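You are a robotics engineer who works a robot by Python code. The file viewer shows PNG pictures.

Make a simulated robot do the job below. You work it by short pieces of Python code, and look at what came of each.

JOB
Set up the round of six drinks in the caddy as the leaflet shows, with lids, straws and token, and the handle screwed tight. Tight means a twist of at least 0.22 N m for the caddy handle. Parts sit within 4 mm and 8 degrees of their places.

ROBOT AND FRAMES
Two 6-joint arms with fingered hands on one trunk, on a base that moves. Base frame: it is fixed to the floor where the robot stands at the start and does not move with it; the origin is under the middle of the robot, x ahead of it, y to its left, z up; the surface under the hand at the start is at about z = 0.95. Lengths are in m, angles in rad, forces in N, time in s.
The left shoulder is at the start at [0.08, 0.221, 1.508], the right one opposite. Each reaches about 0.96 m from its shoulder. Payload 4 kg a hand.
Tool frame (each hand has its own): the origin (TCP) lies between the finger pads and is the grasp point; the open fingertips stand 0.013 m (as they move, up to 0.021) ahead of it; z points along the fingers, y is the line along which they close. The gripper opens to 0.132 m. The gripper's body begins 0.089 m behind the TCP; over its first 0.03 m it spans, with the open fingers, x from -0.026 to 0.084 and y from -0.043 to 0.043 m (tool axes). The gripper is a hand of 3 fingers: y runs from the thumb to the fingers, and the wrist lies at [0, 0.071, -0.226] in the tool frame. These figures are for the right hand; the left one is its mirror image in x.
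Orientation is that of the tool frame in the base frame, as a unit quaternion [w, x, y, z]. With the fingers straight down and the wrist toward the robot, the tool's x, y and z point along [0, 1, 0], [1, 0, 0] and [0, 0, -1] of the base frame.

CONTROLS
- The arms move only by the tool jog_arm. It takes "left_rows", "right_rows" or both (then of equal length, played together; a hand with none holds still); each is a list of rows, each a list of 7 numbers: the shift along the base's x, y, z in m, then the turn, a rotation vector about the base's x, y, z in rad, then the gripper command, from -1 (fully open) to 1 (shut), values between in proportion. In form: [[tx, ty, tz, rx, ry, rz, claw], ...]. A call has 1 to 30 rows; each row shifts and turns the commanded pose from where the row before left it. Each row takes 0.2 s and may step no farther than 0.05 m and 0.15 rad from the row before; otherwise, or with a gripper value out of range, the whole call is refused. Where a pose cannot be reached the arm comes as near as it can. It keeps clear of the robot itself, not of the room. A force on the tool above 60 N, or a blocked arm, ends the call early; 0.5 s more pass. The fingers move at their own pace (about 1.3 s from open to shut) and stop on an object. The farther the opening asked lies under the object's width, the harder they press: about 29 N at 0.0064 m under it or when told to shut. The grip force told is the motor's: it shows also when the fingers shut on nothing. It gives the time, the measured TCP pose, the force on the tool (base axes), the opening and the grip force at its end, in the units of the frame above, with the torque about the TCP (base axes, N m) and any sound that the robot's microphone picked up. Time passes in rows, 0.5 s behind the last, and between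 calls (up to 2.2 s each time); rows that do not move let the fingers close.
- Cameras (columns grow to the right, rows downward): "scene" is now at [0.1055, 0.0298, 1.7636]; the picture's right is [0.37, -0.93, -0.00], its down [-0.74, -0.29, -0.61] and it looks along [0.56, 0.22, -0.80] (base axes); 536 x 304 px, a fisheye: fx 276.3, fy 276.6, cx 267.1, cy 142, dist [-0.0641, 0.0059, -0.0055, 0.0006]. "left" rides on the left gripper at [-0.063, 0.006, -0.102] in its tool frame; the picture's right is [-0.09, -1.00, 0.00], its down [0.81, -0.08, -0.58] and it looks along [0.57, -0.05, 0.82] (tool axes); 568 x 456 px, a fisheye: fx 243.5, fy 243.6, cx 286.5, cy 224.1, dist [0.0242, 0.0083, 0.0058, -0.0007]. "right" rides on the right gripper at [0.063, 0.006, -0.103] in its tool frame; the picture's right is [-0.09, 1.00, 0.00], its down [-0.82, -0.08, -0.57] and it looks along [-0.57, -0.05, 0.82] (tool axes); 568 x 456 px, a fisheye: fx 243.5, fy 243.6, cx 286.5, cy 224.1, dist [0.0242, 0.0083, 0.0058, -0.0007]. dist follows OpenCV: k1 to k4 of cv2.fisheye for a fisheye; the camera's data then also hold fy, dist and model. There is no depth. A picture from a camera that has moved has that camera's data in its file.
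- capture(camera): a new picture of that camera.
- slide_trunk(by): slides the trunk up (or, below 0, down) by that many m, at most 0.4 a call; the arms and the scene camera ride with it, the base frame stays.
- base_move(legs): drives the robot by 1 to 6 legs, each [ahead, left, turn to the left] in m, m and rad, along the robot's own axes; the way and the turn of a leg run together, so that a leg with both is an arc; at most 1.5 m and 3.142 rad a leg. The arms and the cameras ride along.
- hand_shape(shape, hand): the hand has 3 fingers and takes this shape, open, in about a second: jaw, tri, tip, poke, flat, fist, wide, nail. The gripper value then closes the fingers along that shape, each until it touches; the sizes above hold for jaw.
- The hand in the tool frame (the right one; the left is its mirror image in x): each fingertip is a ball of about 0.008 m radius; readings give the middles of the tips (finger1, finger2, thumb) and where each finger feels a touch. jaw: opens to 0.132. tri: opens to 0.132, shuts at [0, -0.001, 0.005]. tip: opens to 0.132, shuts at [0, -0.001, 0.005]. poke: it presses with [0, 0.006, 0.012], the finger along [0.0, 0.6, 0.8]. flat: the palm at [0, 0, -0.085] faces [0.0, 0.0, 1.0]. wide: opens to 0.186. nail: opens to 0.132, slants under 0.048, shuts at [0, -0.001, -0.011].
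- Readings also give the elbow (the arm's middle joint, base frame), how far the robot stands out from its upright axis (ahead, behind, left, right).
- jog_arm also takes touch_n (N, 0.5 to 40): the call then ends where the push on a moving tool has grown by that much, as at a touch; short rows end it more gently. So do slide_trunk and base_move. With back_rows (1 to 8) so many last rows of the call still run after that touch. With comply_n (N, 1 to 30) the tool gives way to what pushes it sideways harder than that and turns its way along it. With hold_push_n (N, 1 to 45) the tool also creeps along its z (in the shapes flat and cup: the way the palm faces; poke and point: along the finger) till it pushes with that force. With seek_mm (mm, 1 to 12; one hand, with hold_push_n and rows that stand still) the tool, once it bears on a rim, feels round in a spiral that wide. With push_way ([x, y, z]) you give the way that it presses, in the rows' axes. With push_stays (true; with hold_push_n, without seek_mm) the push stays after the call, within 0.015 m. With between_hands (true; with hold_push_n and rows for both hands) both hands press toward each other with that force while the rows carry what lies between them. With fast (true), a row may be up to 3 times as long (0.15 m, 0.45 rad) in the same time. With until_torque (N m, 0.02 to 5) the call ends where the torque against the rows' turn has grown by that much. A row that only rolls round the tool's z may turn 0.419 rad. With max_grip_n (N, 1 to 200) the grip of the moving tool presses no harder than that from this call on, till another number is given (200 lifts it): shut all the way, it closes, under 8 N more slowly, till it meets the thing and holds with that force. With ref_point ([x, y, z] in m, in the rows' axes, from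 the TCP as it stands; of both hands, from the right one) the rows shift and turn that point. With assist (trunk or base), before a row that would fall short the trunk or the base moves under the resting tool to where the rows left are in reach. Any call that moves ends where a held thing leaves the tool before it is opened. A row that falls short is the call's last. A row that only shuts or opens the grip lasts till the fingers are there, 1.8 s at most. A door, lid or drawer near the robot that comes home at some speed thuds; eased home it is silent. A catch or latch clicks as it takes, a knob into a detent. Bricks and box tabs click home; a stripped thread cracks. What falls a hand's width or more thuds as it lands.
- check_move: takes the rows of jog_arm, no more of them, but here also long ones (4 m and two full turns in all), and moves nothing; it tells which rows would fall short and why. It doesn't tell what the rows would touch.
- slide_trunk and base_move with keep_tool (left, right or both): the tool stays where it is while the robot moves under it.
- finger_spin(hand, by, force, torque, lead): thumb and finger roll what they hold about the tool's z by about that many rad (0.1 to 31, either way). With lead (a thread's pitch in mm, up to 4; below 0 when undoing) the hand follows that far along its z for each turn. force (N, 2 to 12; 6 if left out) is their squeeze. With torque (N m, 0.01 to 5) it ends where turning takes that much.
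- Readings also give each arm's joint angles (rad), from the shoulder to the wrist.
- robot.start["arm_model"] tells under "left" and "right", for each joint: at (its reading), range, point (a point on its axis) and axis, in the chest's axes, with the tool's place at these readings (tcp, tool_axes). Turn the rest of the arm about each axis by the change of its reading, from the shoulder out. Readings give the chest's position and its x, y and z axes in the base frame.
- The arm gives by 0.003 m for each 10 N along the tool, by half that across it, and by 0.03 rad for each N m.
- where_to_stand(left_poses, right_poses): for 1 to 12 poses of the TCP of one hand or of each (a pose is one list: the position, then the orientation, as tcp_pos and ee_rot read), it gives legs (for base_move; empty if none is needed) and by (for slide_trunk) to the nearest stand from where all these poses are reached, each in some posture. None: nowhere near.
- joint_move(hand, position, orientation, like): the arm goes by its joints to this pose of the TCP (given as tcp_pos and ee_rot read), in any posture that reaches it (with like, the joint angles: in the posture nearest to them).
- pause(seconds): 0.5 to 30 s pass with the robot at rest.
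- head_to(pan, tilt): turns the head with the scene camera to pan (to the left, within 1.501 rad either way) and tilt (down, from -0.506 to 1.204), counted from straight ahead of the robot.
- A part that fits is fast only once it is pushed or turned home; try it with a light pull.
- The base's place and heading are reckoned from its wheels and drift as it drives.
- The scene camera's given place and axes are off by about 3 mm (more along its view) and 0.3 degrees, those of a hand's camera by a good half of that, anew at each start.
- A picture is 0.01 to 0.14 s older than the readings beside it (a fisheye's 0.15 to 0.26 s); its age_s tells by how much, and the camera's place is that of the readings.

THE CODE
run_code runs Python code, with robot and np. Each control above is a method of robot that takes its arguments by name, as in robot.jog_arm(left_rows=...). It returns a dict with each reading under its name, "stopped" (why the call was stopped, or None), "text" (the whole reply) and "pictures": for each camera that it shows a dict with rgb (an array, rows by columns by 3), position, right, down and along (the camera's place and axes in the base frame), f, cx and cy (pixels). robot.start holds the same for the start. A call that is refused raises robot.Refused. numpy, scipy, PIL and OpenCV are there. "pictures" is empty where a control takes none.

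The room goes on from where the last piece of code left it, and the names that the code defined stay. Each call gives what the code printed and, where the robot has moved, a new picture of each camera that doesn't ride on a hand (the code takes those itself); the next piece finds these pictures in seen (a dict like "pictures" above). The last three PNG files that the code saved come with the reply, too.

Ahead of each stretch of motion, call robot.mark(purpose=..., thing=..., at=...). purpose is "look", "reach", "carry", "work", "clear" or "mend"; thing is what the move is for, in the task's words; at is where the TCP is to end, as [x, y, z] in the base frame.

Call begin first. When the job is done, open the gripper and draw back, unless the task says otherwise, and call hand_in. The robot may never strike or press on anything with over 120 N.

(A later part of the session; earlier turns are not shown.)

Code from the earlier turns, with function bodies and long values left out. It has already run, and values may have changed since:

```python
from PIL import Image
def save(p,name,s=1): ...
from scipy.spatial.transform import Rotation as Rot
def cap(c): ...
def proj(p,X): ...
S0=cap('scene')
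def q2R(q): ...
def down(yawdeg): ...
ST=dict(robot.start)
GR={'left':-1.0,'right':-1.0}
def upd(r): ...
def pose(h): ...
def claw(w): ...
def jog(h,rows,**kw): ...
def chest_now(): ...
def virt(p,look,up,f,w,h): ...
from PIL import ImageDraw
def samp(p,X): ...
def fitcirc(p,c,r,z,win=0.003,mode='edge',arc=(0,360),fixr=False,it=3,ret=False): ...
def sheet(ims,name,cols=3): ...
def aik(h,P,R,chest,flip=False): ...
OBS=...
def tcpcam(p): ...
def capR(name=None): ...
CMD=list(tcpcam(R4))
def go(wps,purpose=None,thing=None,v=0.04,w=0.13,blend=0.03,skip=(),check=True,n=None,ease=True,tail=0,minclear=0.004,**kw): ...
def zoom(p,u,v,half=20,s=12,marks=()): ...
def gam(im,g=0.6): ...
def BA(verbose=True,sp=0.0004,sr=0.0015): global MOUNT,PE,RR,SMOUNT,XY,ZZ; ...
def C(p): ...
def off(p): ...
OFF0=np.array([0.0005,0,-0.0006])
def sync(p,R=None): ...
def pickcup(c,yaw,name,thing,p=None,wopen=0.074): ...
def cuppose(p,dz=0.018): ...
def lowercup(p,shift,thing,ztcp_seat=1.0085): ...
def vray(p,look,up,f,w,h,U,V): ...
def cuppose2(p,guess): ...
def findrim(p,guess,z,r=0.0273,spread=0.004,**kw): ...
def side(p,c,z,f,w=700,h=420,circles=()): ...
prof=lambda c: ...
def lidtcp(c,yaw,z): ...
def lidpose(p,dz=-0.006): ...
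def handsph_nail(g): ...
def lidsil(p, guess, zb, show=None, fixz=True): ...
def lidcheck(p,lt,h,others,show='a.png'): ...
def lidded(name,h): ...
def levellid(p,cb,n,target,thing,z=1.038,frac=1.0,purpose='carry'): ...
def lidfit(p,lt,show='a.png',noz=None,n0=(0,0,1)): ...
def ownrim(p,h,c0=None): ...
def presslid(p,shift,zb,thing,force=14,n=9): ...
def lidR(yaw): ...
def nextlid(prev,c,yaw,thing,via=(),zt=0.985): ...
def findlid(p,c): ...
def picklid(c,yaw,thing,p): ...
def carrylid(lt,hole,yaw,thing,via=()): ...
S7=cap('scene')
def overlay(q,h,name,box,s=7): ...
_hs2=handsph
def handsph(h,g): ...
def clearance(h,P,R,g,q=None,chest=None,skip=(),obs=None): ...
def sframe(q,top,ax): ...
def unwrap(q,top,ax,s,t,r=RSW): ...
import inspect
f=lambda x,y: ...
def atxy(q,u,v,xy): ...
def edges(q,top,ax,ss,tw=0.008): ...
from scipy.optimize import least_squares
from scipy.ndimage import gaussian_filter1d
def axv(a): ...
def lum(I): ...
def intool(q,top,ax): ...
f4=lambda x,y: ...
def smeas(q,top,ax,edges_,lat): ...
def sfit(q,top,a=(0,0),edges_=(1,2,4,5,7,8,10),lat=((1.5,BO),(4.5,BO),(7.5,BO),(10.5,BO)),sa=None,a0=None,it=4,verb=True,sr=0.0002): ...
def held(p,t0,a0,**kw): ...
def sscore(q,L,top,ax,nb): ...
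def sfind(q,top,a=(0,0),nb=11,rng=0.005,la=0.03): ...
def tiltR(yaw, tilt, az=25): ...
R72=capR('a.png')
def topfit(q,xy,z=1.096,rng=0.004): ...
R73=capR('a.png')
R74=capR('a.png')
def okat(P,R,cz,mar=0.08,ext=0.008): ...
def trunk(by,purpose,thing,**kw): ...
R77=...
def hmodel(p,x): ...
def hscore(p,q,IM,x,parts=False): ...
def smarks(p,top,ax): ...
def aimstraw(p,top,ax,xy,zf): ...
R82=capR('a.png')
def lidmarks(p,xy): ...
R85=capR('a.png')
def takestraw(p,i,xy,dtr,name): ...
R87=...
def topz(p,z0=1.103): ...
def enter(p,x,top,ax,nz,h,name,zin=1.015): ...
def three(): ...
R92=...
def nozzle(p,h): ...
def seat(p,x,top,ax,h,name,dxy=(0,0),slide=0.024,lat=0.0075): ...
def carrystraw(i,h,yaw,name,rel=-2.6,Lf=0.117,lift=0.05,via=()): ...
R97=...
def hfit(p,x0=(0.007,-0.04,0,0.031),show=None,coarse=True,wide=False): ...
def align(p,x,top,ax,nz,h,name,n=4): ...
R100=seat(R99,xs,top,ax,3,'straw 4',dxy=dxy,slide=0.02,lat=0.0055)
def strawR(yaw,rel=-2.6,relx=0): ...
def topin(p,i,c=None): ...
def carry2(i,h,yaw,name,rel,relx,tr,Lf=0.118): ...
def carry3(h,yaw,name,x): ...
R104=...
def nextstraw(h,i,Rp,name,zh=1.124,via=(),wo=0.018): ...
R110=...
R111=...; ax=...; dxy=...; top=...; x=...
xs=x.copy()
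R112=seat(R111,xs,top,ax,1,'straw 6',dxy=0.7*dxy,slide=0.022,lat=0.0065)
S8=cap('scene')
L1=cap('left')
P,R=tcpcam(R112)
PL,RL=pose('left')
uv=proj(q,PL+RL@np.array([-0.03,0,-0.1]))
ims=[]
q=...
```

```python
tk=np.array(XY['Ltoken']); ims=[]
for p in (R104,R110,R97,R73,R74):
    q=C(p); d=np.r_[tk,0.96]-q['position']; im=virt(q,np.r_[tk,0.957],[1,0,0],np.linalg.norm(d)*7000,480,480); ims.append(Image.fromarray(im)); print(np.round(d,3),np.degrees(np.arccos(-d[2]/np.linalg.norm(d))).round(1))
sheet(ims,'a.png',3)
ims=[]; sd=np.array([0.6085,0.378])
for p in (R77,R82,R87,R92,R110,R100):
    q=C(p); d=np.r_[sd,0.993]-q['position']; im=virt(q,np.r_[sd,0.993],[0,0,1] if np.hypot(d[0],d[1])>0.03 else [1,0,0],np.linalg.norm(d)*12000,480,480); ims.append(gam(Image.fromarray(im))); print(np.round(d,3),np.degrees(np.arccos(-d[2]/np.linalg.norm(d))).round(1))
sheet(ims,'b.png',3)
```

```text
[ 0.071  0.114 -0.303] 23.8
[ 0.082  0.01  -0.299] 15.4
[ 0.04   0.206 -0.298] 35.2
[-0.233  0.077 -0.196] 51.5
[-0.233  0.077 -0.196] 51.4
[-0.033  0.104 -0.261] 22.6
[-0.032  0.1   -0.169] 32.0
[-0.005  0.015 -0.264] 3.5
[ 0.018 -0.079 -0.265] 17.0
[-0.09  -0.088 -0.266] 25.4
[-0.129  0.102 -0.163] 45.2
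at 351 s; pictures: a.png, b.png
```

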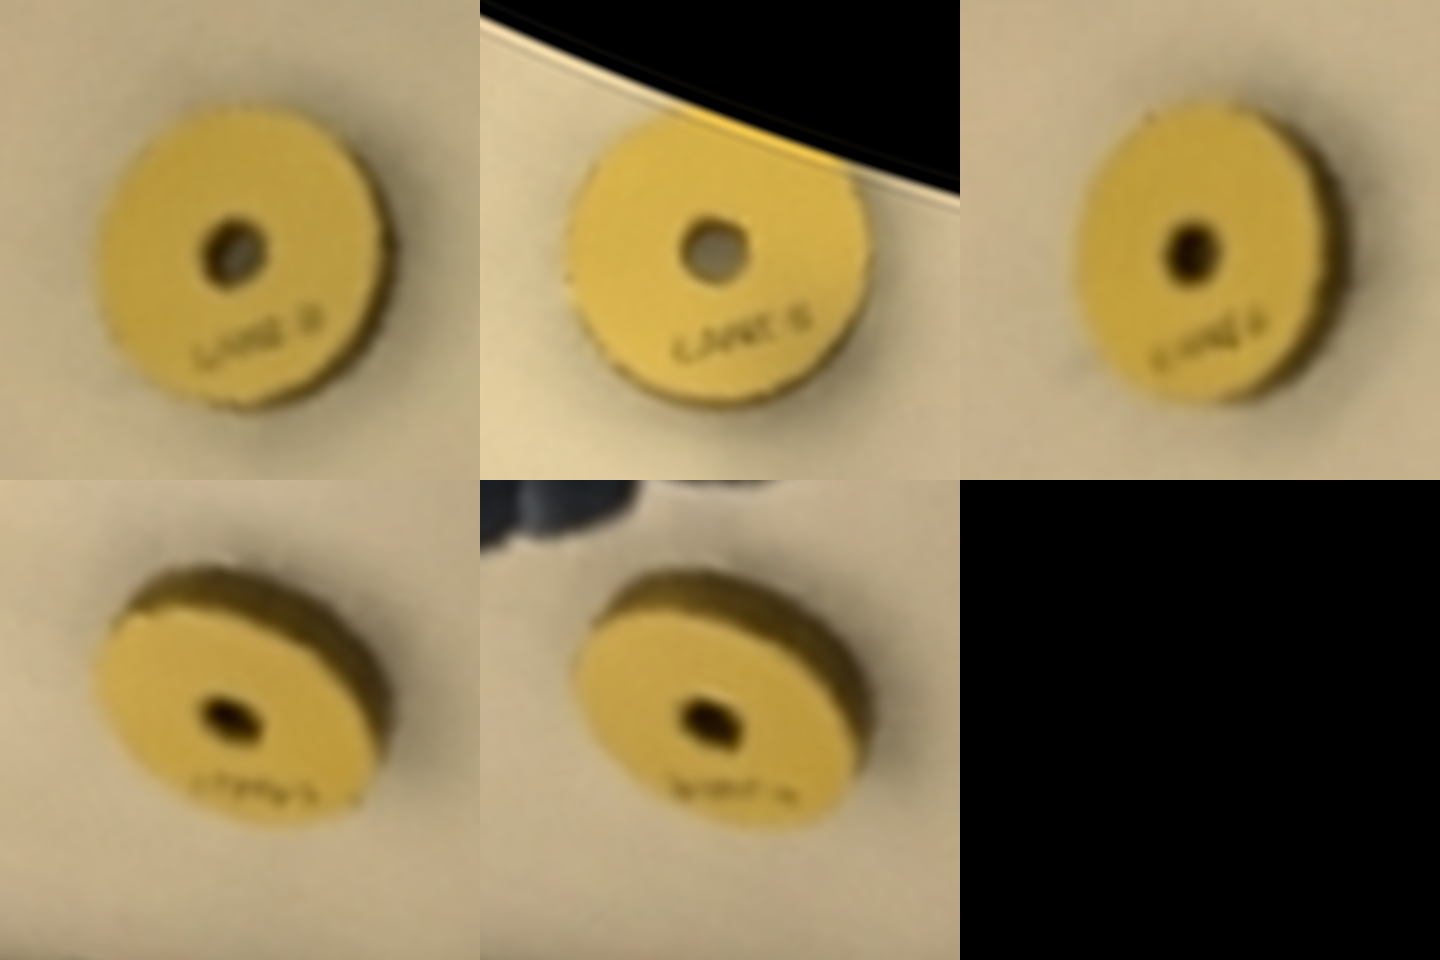

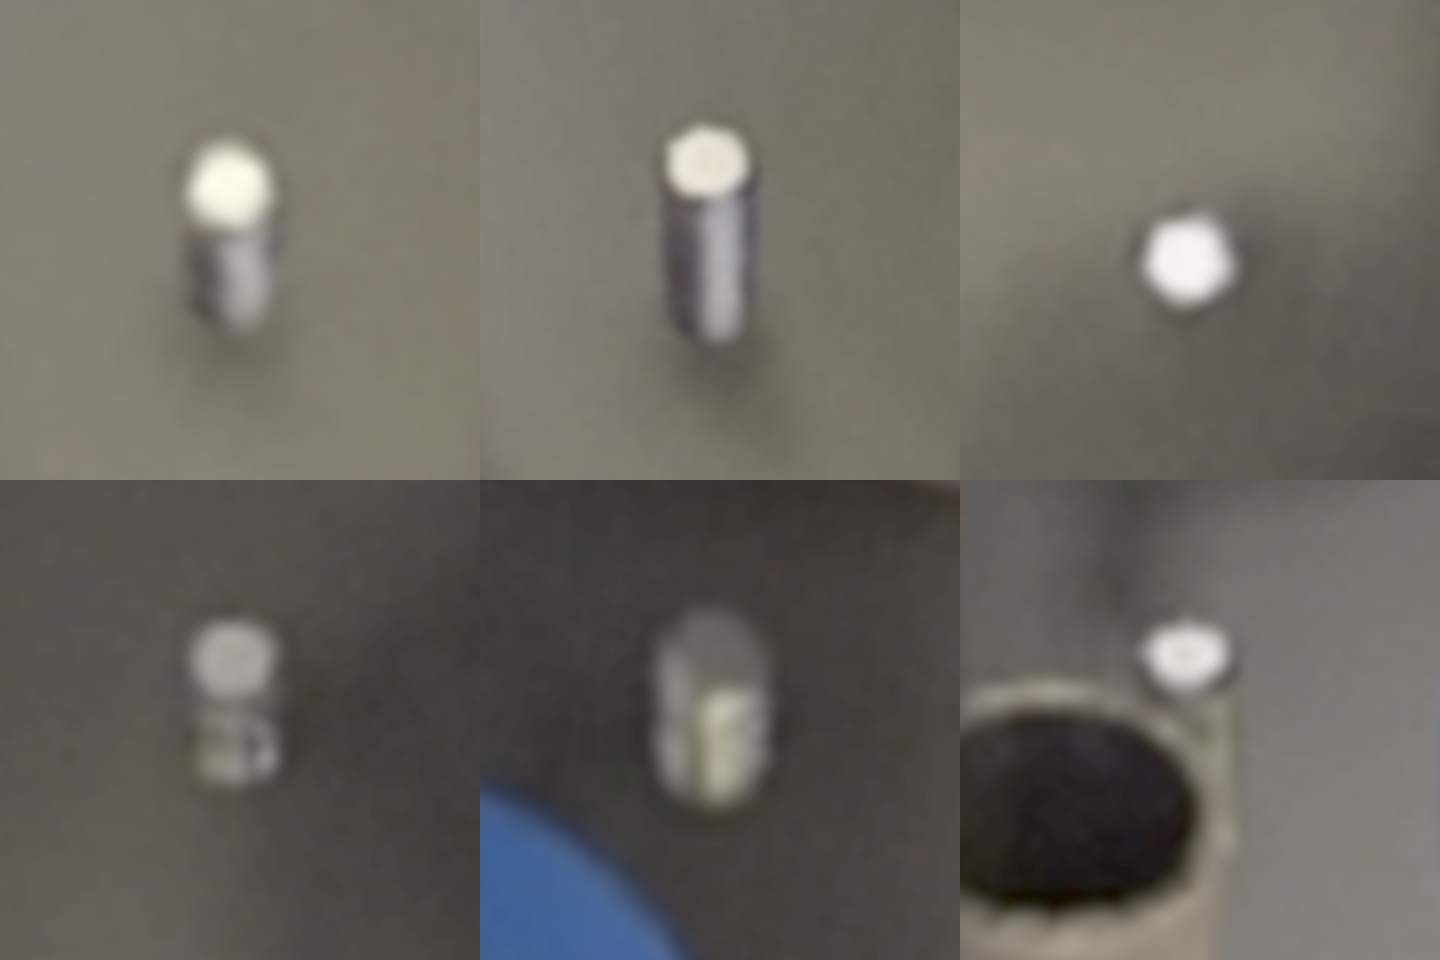

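```python
tk=np.array([0.7790,0.4772]); STUD=np.array([0.6077,0.3782]); ZST=1.005
def handsph(h,g):
    s=_hs2(h,g); s[-3,3]=0.034; s[-2,3]=0.036; s[30:32,3]=0.028
    s[32]=[0.068,0.0065,-0.109,0.0135]; s[33]=[0.05,-0.003,-0.128,0.008]; return s
print(handsph('right',0)[28:].round(3))
for cz in (1.476,1.53,1.576):
    ch=list(chest_now()); ch[2]=cz
    for nm,P,R in (('token',np.r_[tk,0.953],lidR(-92.5)),('over',np.r_[0.68,0.42,1.125],lidR(-92.5)),('studhi',np.r_[STUD,1.12],lidR(-92.5)),('stud1.03',np.r_[STUD,1.03],lidR(-92.5)),('stud',np.r_[STUD,0.985],lidR(-92.5))):
        s=aik('right',P,R,ch)
        if s is None: print(cz,nm,None); continue
        c=clearance('right',P,R,claw(0.045),s[0],ch,skip=('table',)); print(cz,nm,round(s[1],2),round(s[3],3),{k:round(float(v),4) for k,v in c.items() if v<0.04})
# token thickness from the slant views
for p in (R73,R74,R72,R97):
    q=C(p); f=fitcirc(q,tk,0.022,0.958,win=0.003,mode='chroma',it=3); v=q['position'][:2]-f[0]; a=np.degrees(np.arctan2(v[1],v[0]))
    top=fitcirc(q,f[0],0.022,0.958,win=0.003,mode='down',arc=(a-60,a+60),fixr=True); e=v/np.linalg.norm(v)
    zs=np.linspace(0.945,0.965,81); L=lum(samp(q,np.c_[np.tile(top[0]+0.022*e,(81,1)),zs])); g=gaussian_filter1d(L,2,order=1); 
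    print('top edge z %.4f bottom edge z %.4f'%(zs[g.argmax()],zs[g.argmin()]),L[::5].round(0))
```

```text
[[ 0.    -0.036 -0.074  0.013]
 [ 0.    -0.026 -0.088  0.014]
 [ 0.    -0.018 -0.115  0.028]
 [ 0.     0.018 -0.115  0.028]
 [ 0.068  0.006 -0.109  0.014]
 [ 0.05  -0.003 -0.128  0.008]
 [ 0.     0.012 -0.15   0.034]
 [ 0.     0.04  -0.19   0.036]
 [ 0.     0.071 -0.226  0.05 ]]
1.476 token 0.65 0.111 {'table': 0.0031, 'st6': 0.004}
1.476 over 0.12 0.282 {'st2': 0.0248}
1.476 studhi 0.07 0.359 {'st5': 0.0397}
1.476 stud1.03 0.33 0.318 {'red': 0.0215, 'blue': 0.0186, 'yellow': 0.039, 'cola': 0.0223, 'orange': 0.0081, 'orange_n': 0.0253, 'cola_n': 0.0377, 'red_n': 0.0385, 'blue_n': 0.0387, 'st6': 0.0335, 'st5': 0.0267, 'st2': 0.0252, 'st1': 0.034}
1.476 stud 0.45 0.292 {'table': 0.0351, 'red': 0.008, 'blue': 0.0177, 'yellow': 0.0314, 'green': 0.0394, 'cola': 0.0086, 'orange': 0.0042, 'orange_n': 0.0252, 'cola_n': 0.0286, 'red_n': 0.029, 'blue_n': 0.0387, 'st6': 0.0335, 'st5': 0.022, 'st2': 0.0015, 'st1': 0.034}
1.53 token 0.78 0.083 {'table': 0.0031}
1.53 over 0.25 0.264 {'st2': 0.0248}
1.53 studhi 0.22 0.336 {'st5': 0.0397}
1.53 stud1.03 0.48 0.287 {'red': 0.0215, 'blue': 0.0186, 'yellow': 0.039, 'cola': 0.0223, 'orange': 0.0081, 'orange_n': 0.0253, 'cola_n': 0.0377, 'red_n': 0.0385, 'blue_n': 0.0387, 'st6': 0.0335, 'st5': 0.0267, 'st2': 0.0252, 'st1': 0.034}
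1.53 stud 0.6 0.257 {'table': 0.0351, 'red': 0.008, 'blue': 0.0177, 'yellow': 0.0314, 'green': 0.0394, 'cola': 0.0086, 'orange': 0.0042, 'orange_n': 0.0252, 'cola_n': 0.0286, 'red_n': 0.029, 'blue_n': 0.0387, 'st6': 0.0335, 'st5': 0.022, 'st2': 0.0015, 'st1': 0.034}
1.576 token 0.91 0.057 {'table': 0.0031}
1.576 over 0.37 0.244 {'st2': 0.0248}
1.576 studhi 0.35 0.313 {'st5': 0.0397}
1.576 stud1.03 0.6 0.257 {'red': 0.0215, 'blue': 0.0186, 'yellow': 0.039, 'cola': 0.0223, 'orange': 0.0081, 'orange_n': 0.0253, 'cola_n': 0.0377, 'red_n': 0.0385, 'blue_n': 0.0387, 'st6': 0.0335, 'st5': 0.0267, 'st2': 0.0252, 'st1': 0.034}
1.576 stud 0.71 0.225 {'table': 0.0351, 'red': 0.008, 'blue': 0.0177, 'yellow': 0.0314, 'green': 0.0394, 'cola': 0.0086, 'orange': 0.0042, 'orange_n': 0.0252, 'cola_n': 0.0286, 'red_n': 0.029, 'blue_n': 0.0387, 'st6': 0.0335, 'st5': 0.022, 'st2': 0.0015, 'st1': 0.034}
top edge z 0.9580 bottom edge z 0.9487 [123. 115. 106.  80.  51.  38.  38.  38.  38.  44.  68. 101. 122. 124. 121. 119. 118.]
top edge z 0.9582 bottom edge z 0.9485 [122. 121. 111.  78.  48.  36.  36.  37.  35.  37.  60. 104. 125. 125. 122. 120. 119.]
top edge z 0.9572 bottom edge z 0.9492 [ 61.  71.  75.  67.  57.  49.  43.  39.  41.  55.  80. 103. 113. 117. 117. 115. 114.]
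top edge z 0.9572 bottom edge z 0.9492 [107. 101.  92.  76.  57.  41.  33.  31.  37.  53.  75.  96. 111. 119. 121. 120. 118.]
at 351 s; pictures: none, as the robot has not moved
```

```python
def tokR(yaw=-95,t=-2.5): return down(yaw)@Rot.from_rotvec([np.radians(t),0,0]).as_matrix()
GK=np.array([0,0.0005,-0.003])   # token underside centre in the tool frame
RT=tokR(); hov=np.r_[tk,0.985]-RT@GK-[0.001,0.001,-0.0015]
robot.mark(purpose='clear',thing='straw 6',at=[float(v) for v in CMD[0]+[0,0,0.1]])
r=jog('right',[[0,0,0,0,0,0,claw(0.022)]])
r=trunk(0.095,'clear','straw 6')
wps=[(np.r_[hov[0]-0.035,hov[1],1.13],RT,claw(0.04)),(hov+[0,0,0.06],RT,claw(0.046)),(hov,RT,claw(0.046))]
r=go(wps,'reach','token',blend=0.04,tail=3)
R113=capR('a.png'); print(R113['tips']*1e3)
```

```text
right stop: None pos [0.6414 0.4898 1.0444] z [ 0.011  0.061 -0.998] F [0.3, 0.2, -0.1] T [-0.01, 0.0, -0.04] w 0.022 gf 0.0 q [-0.59  0.17  0.    1.98  0.35 -1.46  2.72] chest z 1.4762 t 352.1
    right joints allow a turn about the tool's z of: [0.175, -1.047]
right stop: None pos [0.6421 0.4901 1.1401] z [ 0.011  0.061 -0.998] F [0.0, 0.6, -0.2] T [-0.01, 0.04, -0.02] w 0.0219 gf 0.0 q [-0.59  0.16  0.    1.98  0.35 -1.45  2.72] chest z 1.5714 t 353.9
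11 rows; joint margin 0.34  ext 0.082 elbow z 1.21 dq 0.14 {}
right stop: None pos [0.7772 0.4797 0.982 ] z [-0.002 -0.044 -0.999] F [-0.1, -0.9, 0.4] T [-0.02, 0.04, -0.03] w 0.0453 gf 0.2 q [-0.4   0.4   0.    1.19  0.51 -1.17  2.2 ] chest z 1.5718 t 356.2
    right joints allow a turn about the tool's z of: [0.524, -1.396]
cam-tcp [0.7778 0.4788 0.9805] minus reading [ 0.6 -0.9 -1.5] minus cmd [-0.3  2.3 -3. ] rot vs read/cmd (mrad) [ 0.9 -0.1  0.6] [ 0.4 -2.  -0.1]
[[ 11.7  30.4  -9.4]
 [-11.9  31.2  -9.5]
 [ -1.4 -32.5 -12.2]]
at 356 s; pictures: scene, a.png
```

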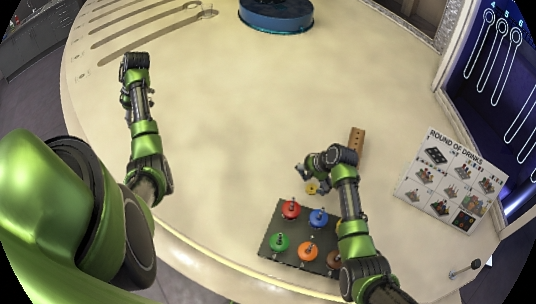

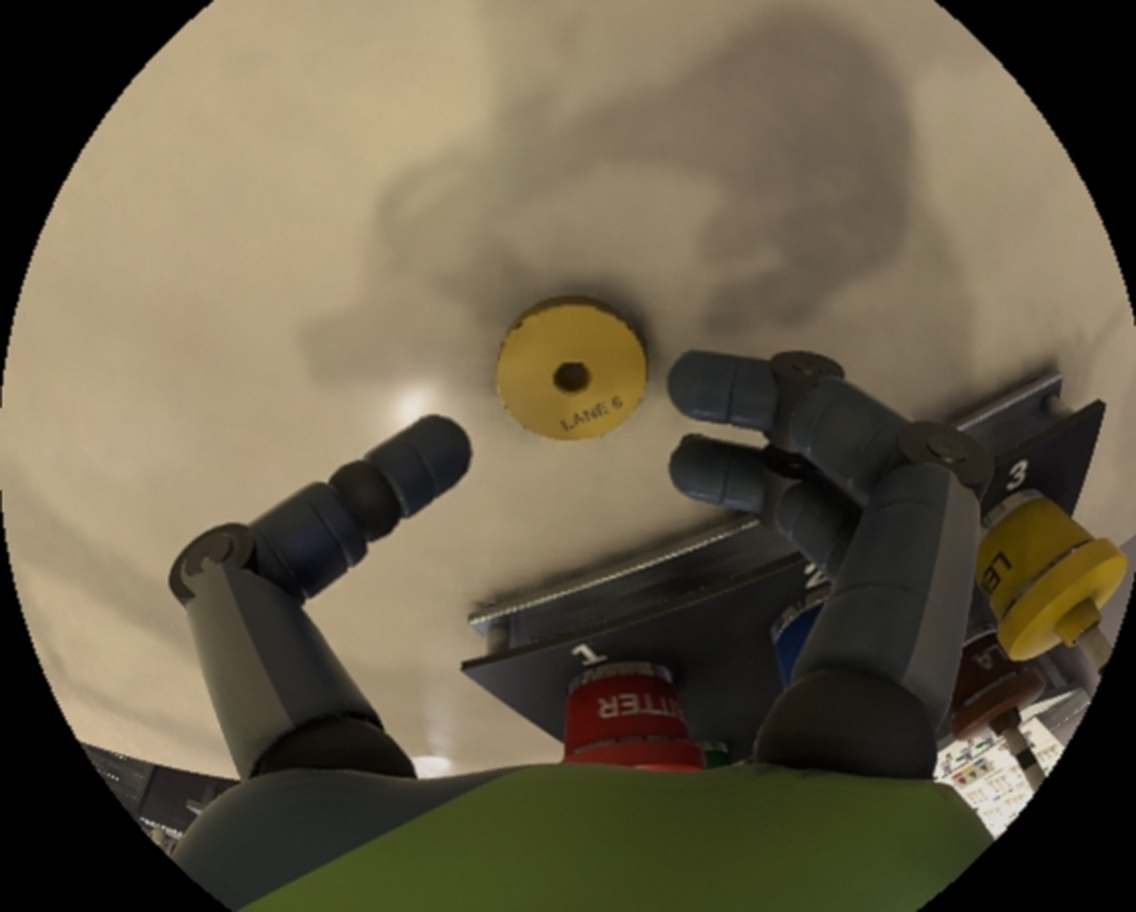

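```python
q=C(R113); P,R=tcpcam(R113)
f=fitcirc(q,tk,0.022,0.958,win=0.003,mode='chroma',arc=(80,280),it=3); print(f)
ft=fitcirc(q,f[0],0.022,0.958,win=0.002,mode='edge',it=3); print(ft)
fh=fitcirc(q,f[0],0.005,0.958,win=0.002,mode='up',it=3); print(fh)
v=q['position'][:2]-ft[0]; e=v/np.linalg.norm(v); zs=np.linspace(0.944,0.964,81); I=samp(q,np.c_[np.tile(ft[0]+ft[1]*e,(81,1)),zs]); print(np.c_[zs,I].round(4)[::4])
im=virt(q,np.r_[ft[0],0.958],[1,0,0],2200,900,900); gam(Image.fromarray(im)).save('a.png')
print(R.T@(np.r_[ft[0],0.958]-P))
```

```text
(array([0.7777, 0.477 ]), np.float64(0.022123505729087743), np.float64(0.0001066967006453437))
(array([0.7771, 0.4772]), np.float64(0.02178285846772298), np.float64(0.00020548140032117072))
(array([0.7773, 0.4772]), np.float64(0.004959097117556937), np.float64(0.00023883683505348608))
[[  0.944   86.8022  75.0025  57.1524]
 [  0.945   87.739   75.6978  57.4025]
 [  0.946   87.3939  75.2063  56.2154]
 [  0.947   83.9382  71.9402  52.0869]
 [  0.948   77.2048  65.4105  44.4595]
 [  0.949   67.9585  56.1336  33.7673]
 [  0.95    60.3219  48.3143  24.4827]
 [  0.951   58.0879  45.7239  20.7138]
 [  0.952   59.3098  46.4462  20.256 ]
 [  0.953   61.0852  47.687   19.9368]
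 [  0.954   62.0914  47.9822  18.6258]
 [  0.955   63.5195  48.3569  17.1813]
 [  0.956   71.4389  54.7212  19.9079]
 [  0.957   87.4648  68.4704  27.8852]
 [  0.958  105.8041  83.8338  36.8305]
 [  0.959  121.5168  96.7057  43.4526]
 [  0.96   131.5337 104.9845  46.0399]
 [  0.961  136.6998 109.2772  45.6039]
 [  0.962  138.7003 110.8678  43.8359]
 [  0.963  138.2921 110.0135  41.6007]
 [  0.964  137.0373 108.3932  40.0195]]
[-0.0005  0.0007  0.0226]
at 356 s; pictures: a.png
```

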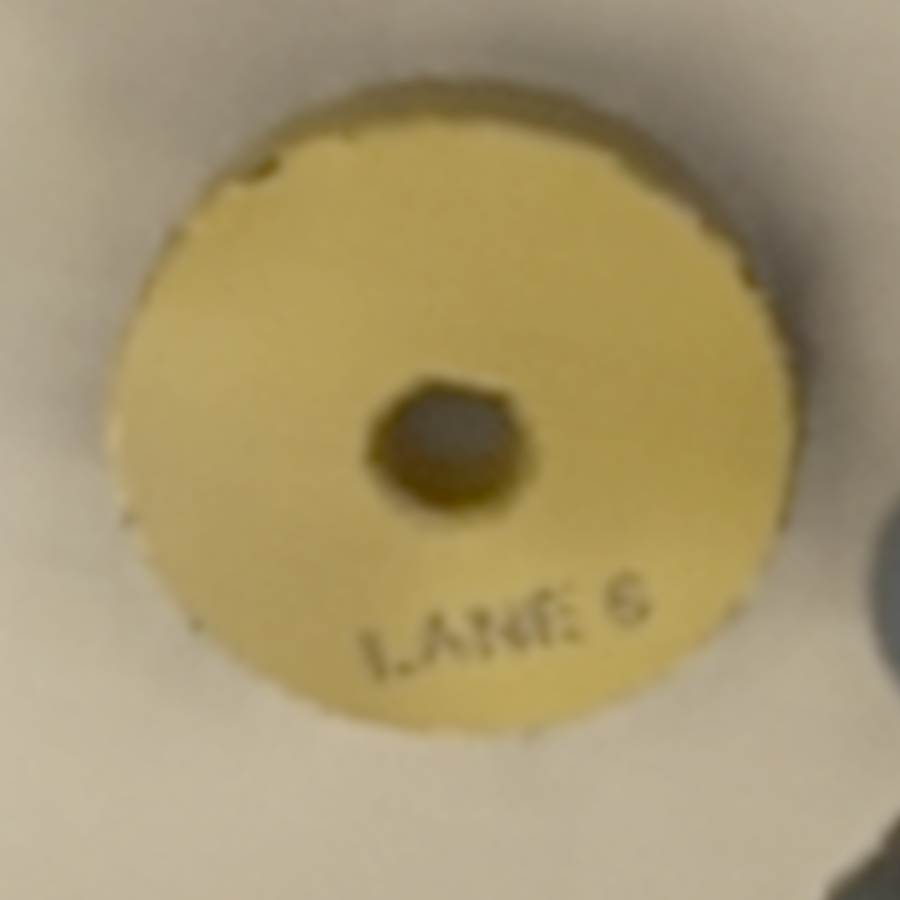

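```python
RT=tokR(-95,-3.5); tkc=np.array([0.7772,0.4772]); sync(R113,CMD[1])
t=np.r_[tkc,0.9525]-RT@np.array([0,0.0004,-0.003])-OFF0
print(t-CMD[0], R113['cmd'][0]-CMD[0])
CMD[0]=R113['cmd'][0].copy(); t=CMD[0]+(np.r_[tkc,0.9525]-RT@np.array([0,0.0004,-0.003])-tcpcam(R113)[0]); print(t-CMD[0])
g=GR['right']
r=go([(t+[0,0,0.012],RT,g),(t,RT,g)],'reach','token',v=0.010,blend=0.003,skip=('table',))
r=jog('right',[[0,0,0,0,0,0,g]]*3+[[0,0,0,0,0,0,1.0]]*6,hold_push_n=3,max_grip_n=5,push_way=[0,0,-1])
R114=capR('a.png'); print(R114['tips']*1e3,ST['right_mean force'])
```

```text
[-0.0006 -0.0014 -0.031 ] [ 0.0008 -0.0023  0.0024]
[-0.0006 -0.0014 -0.031 ]
5 rows; joint margin 0.81  ext 0.064 elbow z 1.24 dq 0.03 {}
right stop: None pos [0.7778 0.477  0.9505] z [-0.004 -0.056 -0.998] F [0.3, -1.0, 0.6] T [0.02, -0.04, 0.0] w 0.0453 gf 0.0 q [-0.4   0.42  0.    1.08  0.52 -1.09  2.15] chest z 1.5718 t 357.9
    right joints allow a turn about the tool's z of: [0.524, -1.047]
right stop: None pos [0.7776 0.4765 0.9506] z [-0.004 -0.054 -0.999] F [1.3, 0.0, 2.6] T [0.02, 0.01, -0.02] w 0.0362 gf 4.5 q [-0.4   0.42  0.    1.08  0.53 -1.09  2.15] chest z 1.5719 t 360.2
    right joints allow a turn about the tool's z of: [0.524, -1.047] | right_touch: [[0.0078, 0.0214, -0.008], [-0.0086, 0.0198, -0.0093], [0.0001, -0.0226, -0.0078]]
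cam-tcp [0.7778 0.4775 0.9491] minus reading [ 0.2  1.  -1.5] minus cmd [ 0.3  2.3 -3.4] rot vs read/cmd (mrad) [-1.9 -2.1 -1. ] [ 5.1 -2.9  2.3]
[[ 11.1  26.6  -9.1]
 [-12.2  25.9 -11. ]
 [  1.1 -28.7 -11.5]] [-0.1, 0.5, 2.77]
at 360 s; pictures: scene, a.png
```

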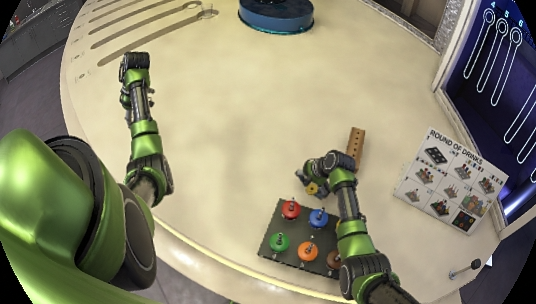

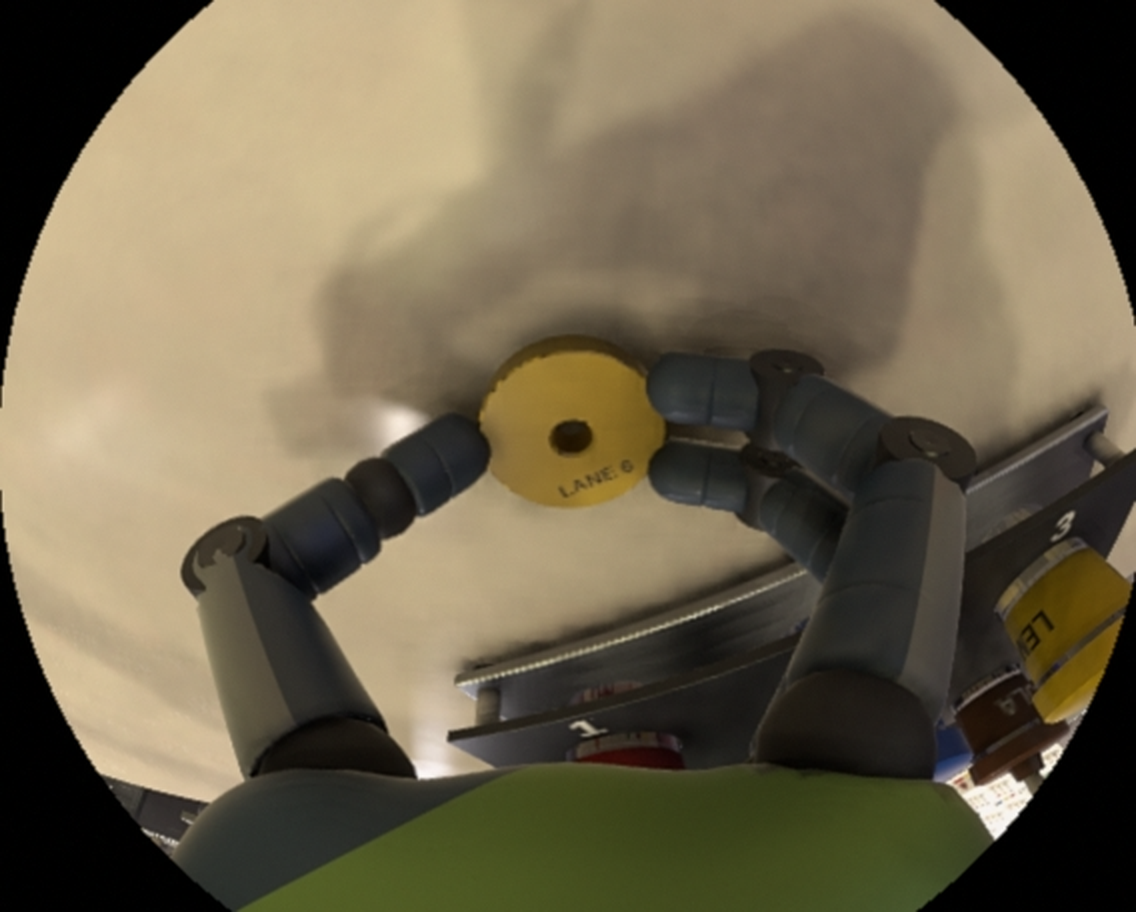

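```python
sync(R114,RT); CMD[0][2]-=0.001
r=go([(CMD[0]+[0,0,0.007],RT,1.0)],'carry','token',n=2,ease=False,skip=('table',),tail=3)
R115=capR(); print(R115['tips']*1e3)
def tokfit(p,verb=True):
    """token top face in the tool frame from its rim and hole"""
    P,R=tcpcam(p); q=C(p); a=np.radians(np.r_[np.arange(-50,51,4),np.arange(130,231,4)]); x=np.array([0,0.0,-0.0085,0.06,0.0])
    def frame(x):
        n=np.array([x[4],-x[3],1.]); n/=np.linalg.norm(n); e1=np.array([1,0,0])-n[0]*n; e1/=np.linalg.norm(e1); return P+R@x[:3],R@e1,R@np.cross(n,e1),R@n
    for it,w in enumerate((0.004,0.002,0.0012)):
        c,e1,e2,n=frame(x); E=[]
        for r0,aa,ww,sg in ((0.022,a,w,-1),(0.005,np.radians(np.arange(0,360,15)),min(w,0.002),1)):
            rs=np.linspace(r0-ww,r0+ww,41); X=c+rs[None,:,None]*(np.cos(aa)[:,None,None]*e1+np.sin(aa)[:,None,None]*e2); I=samp(q,X); Y=I[...,0]+I[...,1]-2*I[...,2]
            g=sg*gaussian_filter1d(Y,2,axis=1,order=1); j=g[:,2:-2].argmax(1)+2; E.append(X[np.arange(len(aa)),j]-q['position'])
        def res(y):
            c,e1,e2,n=frame(y); o=[]
            for D,r0 in zip(E,(0.022,y[5])):
                X=q['position']+D*(((c-q['position'])@n)/(D@n))[:,None]; o.append((np.linalg.norm(X-c,axis=1)-r0)/0.0002)
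            return np.r_[o[0],o[1],y[0]/0.0003,(y[3]-0.06)/0.05,y[4]/0.03]
        s=least_squares(res,np.r_[x,0.005],loss='soft_l1',x_scale=[1e-3]*3+[1e-2]*2+[1e-3]); x=s.x[:5]
    c,e1,e2,n=frame(x)
    if verb: print('token top in tool',(x[:3]*1e3).round(1),'tilt y %.1f x %.1f'%(np.degrees(x[3]),np.degrees(x[4])),'hole r %.4f'%s.x[5],'res %.2f'%np.median(np.abs(s.fun)),'base',c.round(4),'n',n.round(3))
    return c,n,x
for p in (R114,R115): tokfit(p)
sheet([gam(zoom(p,287,212,70,6)) for p in (R114,R115)],'a.png',2)
```

```text
5 rows; joint margin 0.84  ext 0.062 elbow z 1.25 dq 0.01 {}
right stop: None pos [0.7771 0.4756 0.9571] z [-0.004 -0.056 -0.998] F [-0.1, 0.0, 0.0] T [0.03, 0.03, 0.01] w 0.0356 gf 4.9 q [-0.4   0.41  0.    1.1   0.52 -1.11  2.16] chest z 1.5718 t 361.2
    right joints allow a turn about the tool's z of: [0.524, -1.222] | right_touch: [[0.008, 0.0212, -0.0076], [-0.0085, 0.0204, -0.0094], [0.0017, -0.0205, -0.0112]]
cam-tcp [0.7789 0.4763 0.9555] minus reading [ 1.8  0.7 -1.6] minus cmd [ 1.6 -1.1 -0.2] rot vs read/cmd (mrad) [-2.1 -0.  -2.5] [ 2.9 -0.8  0.8]
[[ 11.1  26.6  -9.1]
 [-12.2  25.9 -11. ]
 [  1.1 -28.7 -11.5]]
token top in tool [-0.5  0.7 -8.7] tilt y 2.2 x 1.1 hole r 0.0049 res 0.59 base [0.7773 0.4774 0.9578] n [ 0.02 -0.02 -1.  ]
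token top in tool [-0.5  0.5 -8.4] tilt y 2.3 x 0.3 hole r 0.0050 res 0.75 base [0.7784 0.4764 0.9639] n [ 0.004 -0.018 -1.   ]
at 361 s; pictures: scene, a.png
```

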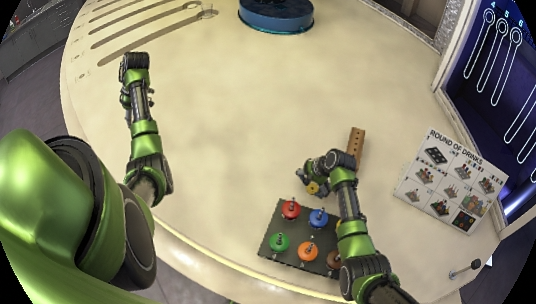

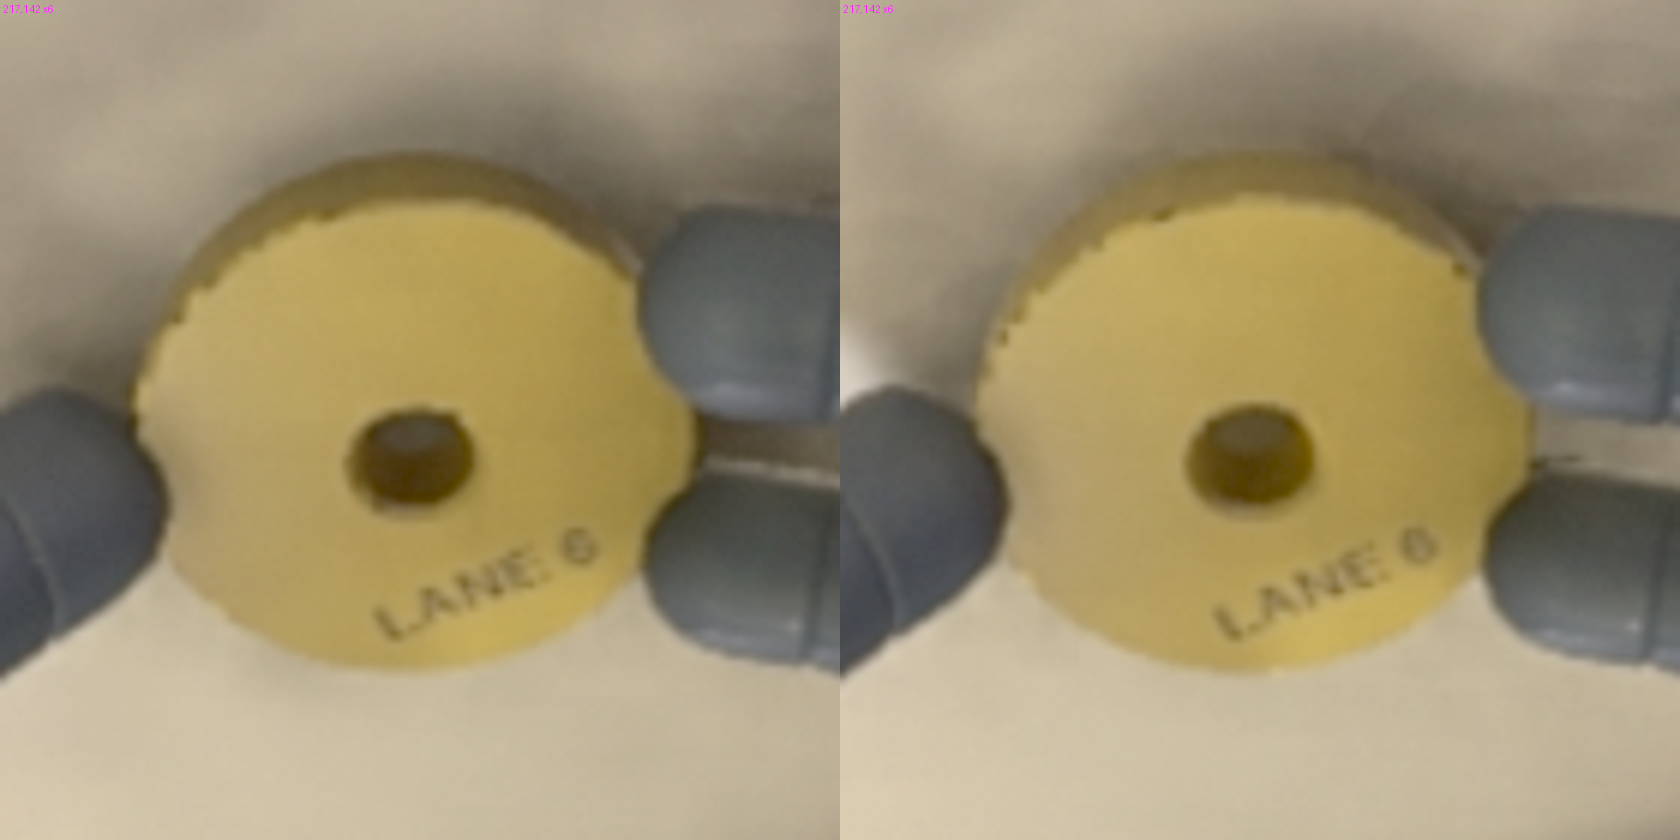

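```python
r=upd(robot.pause(seconds=2.0)); print(r.get('right_touch'),r['right_width'],r['right_fingertips'],r['clock'])
R116=capR(); tokfit(R116)
sheet([gam(zoom(p,287,212,70,6)) for p in (R115,R116)],'a.png',2)
```

```text
[[0.0076, 0.0209, -0.008], [-0.0094, 0.0205, -0.0088], [0.0008, -0.0209, -0.0117]] 0.0356 [[0.0111, 0.0266, -0.0091], [-0.0122, 0.0259, -0.011], [0.0011, -0.0287, -0.0115]] 363.2
cam-tcp [0.7788 0.4765 0.9556] minus reading [ 1.7  0.9 -1.5] minus cmd [ 1.5 -1.  -0.1] rot vs read/cmd (mrad) [-2.  -0.3 -2.5] [ 3.  -1.1  0.8]
token top in tool [-0.6  0.7 -8.4] tilt y 2.6 x 0.5 hole r 0.0050 res 0.79 base [0.7782 0.4763 0.964 ] n [ 0.008 -0.013 -1.   ]
at 363 s; pictures: scene, a.png
```

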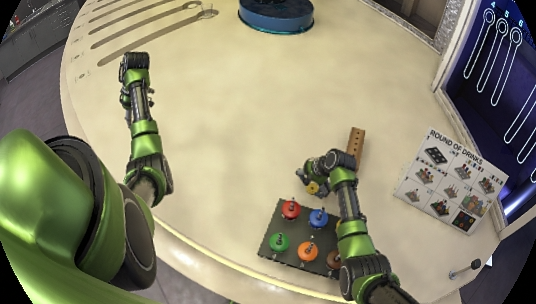

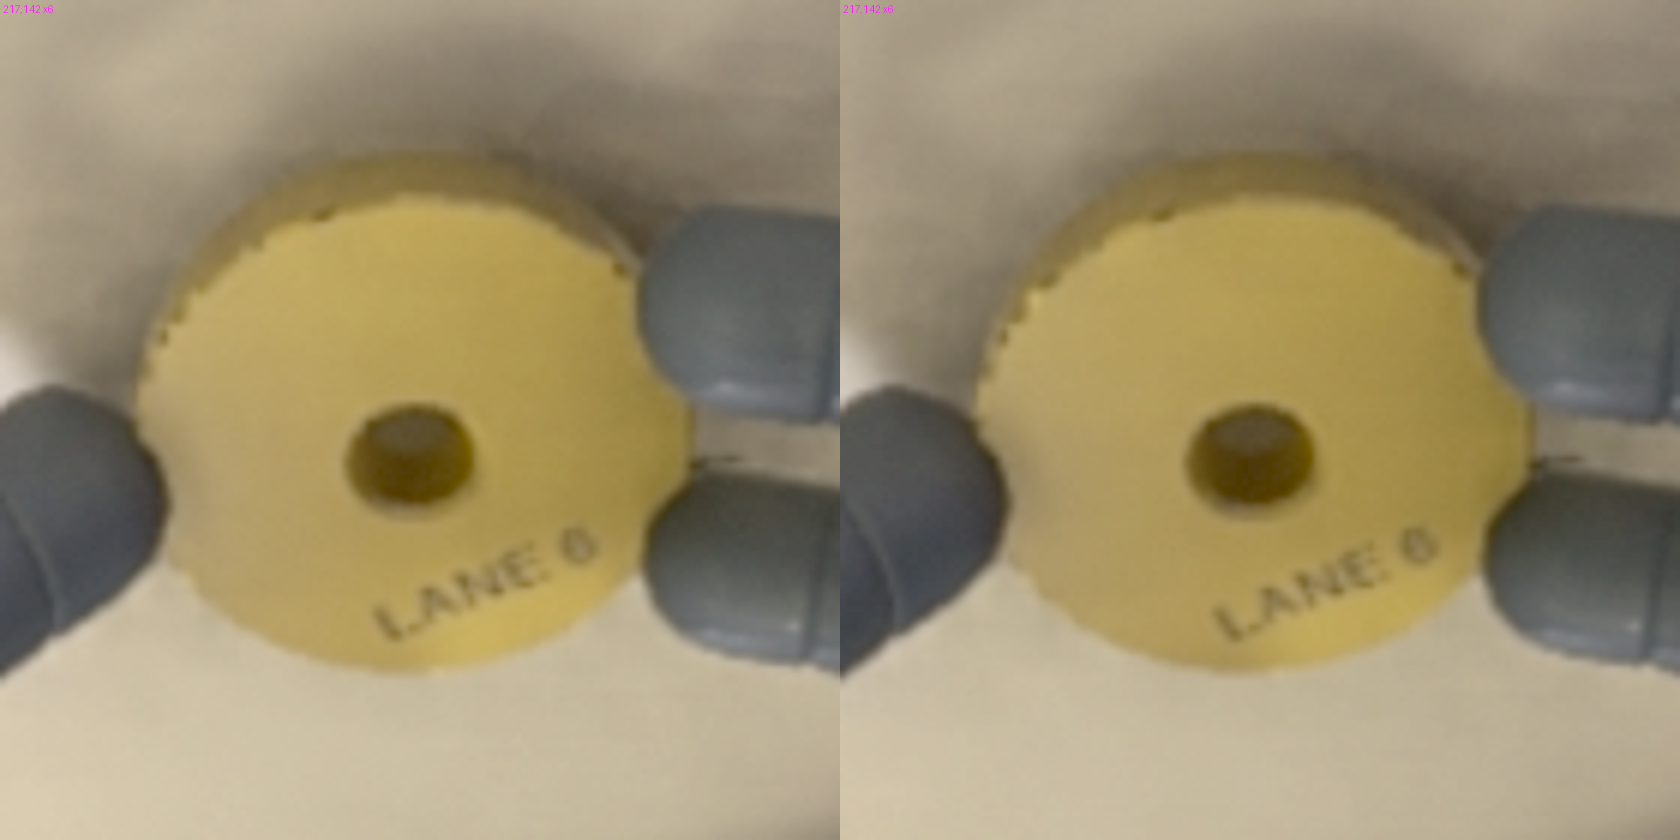

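```python
RT2=tokR(-96,-3.0); GK=np.array([-0.0004,0.0002,0.0006])
tg=np.r_[STUD,1.092]-RT2@GK-[0.0005,0.0005,-0.001]
P0=CMD[0]
wps=[(P0+[0,0,0.06],RT,1.0),(np.r_[P0[0]-0.03,P0[1]-0.018,1.132],RT2,1.0),(np.r_[tg[:2],1.132],RT2,1.0),(tg,RT2,1.0)]
r=go(wps,'carry','token',v=0.035,blend=0.02,skip=('table',),tail=3)
R117=capR('a.png'); c,n,xk=tokfit(R117)
q=C(R117); uv=proj(q,np.r_[STUD,ZST]); gam(zoom(R117,*uv,30,12,marks=[uv])).save('b.png')
```

```text
16 rows; joint margin 0.34  ext 0.074 elbow z 1.20 dq 0.12 {'st5': (0.028, 15)}
right stop: None pos [0.607  0.3763 1.0945] z [-0.007 -0.05  -0.999] F [0.6, -0.4, 0.0] T [0.0, 0.01, 0.0] w 0.0353 gf 5.2 q [-0.46 -0.08  0.    2.14  0.43 -1.56  2.49] chest z 1.5709 t 366.5
    right joints allow a turn about the tool's z of: [0.524, -0.698] | right_touch: [[0.0073, 0.0206, -0.0046], [-0.0081, 0.0223, -0.0044], [0.0004, -0.0199, -0.0108]]
cam-tcp [0.6073 0.3769 1.0926] minus reading [ 0.3  0.6 -1.9] minus cmd [-0.3 -1.  -1. ] rot vs read/cmd (mrad) [ 1.7 -1.1 -1.3] [4.  0.2 1.2]
token top in tool [  4.3   1.2 -12. ] tilt y 4.8 x 0.2 hole r 0.0047 res 1.88 base [0.6115 0.3759 1.1046] n [ 0.006  0.036 -0.999]
at 367 s; pictures: scene, a.png, b.png
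```

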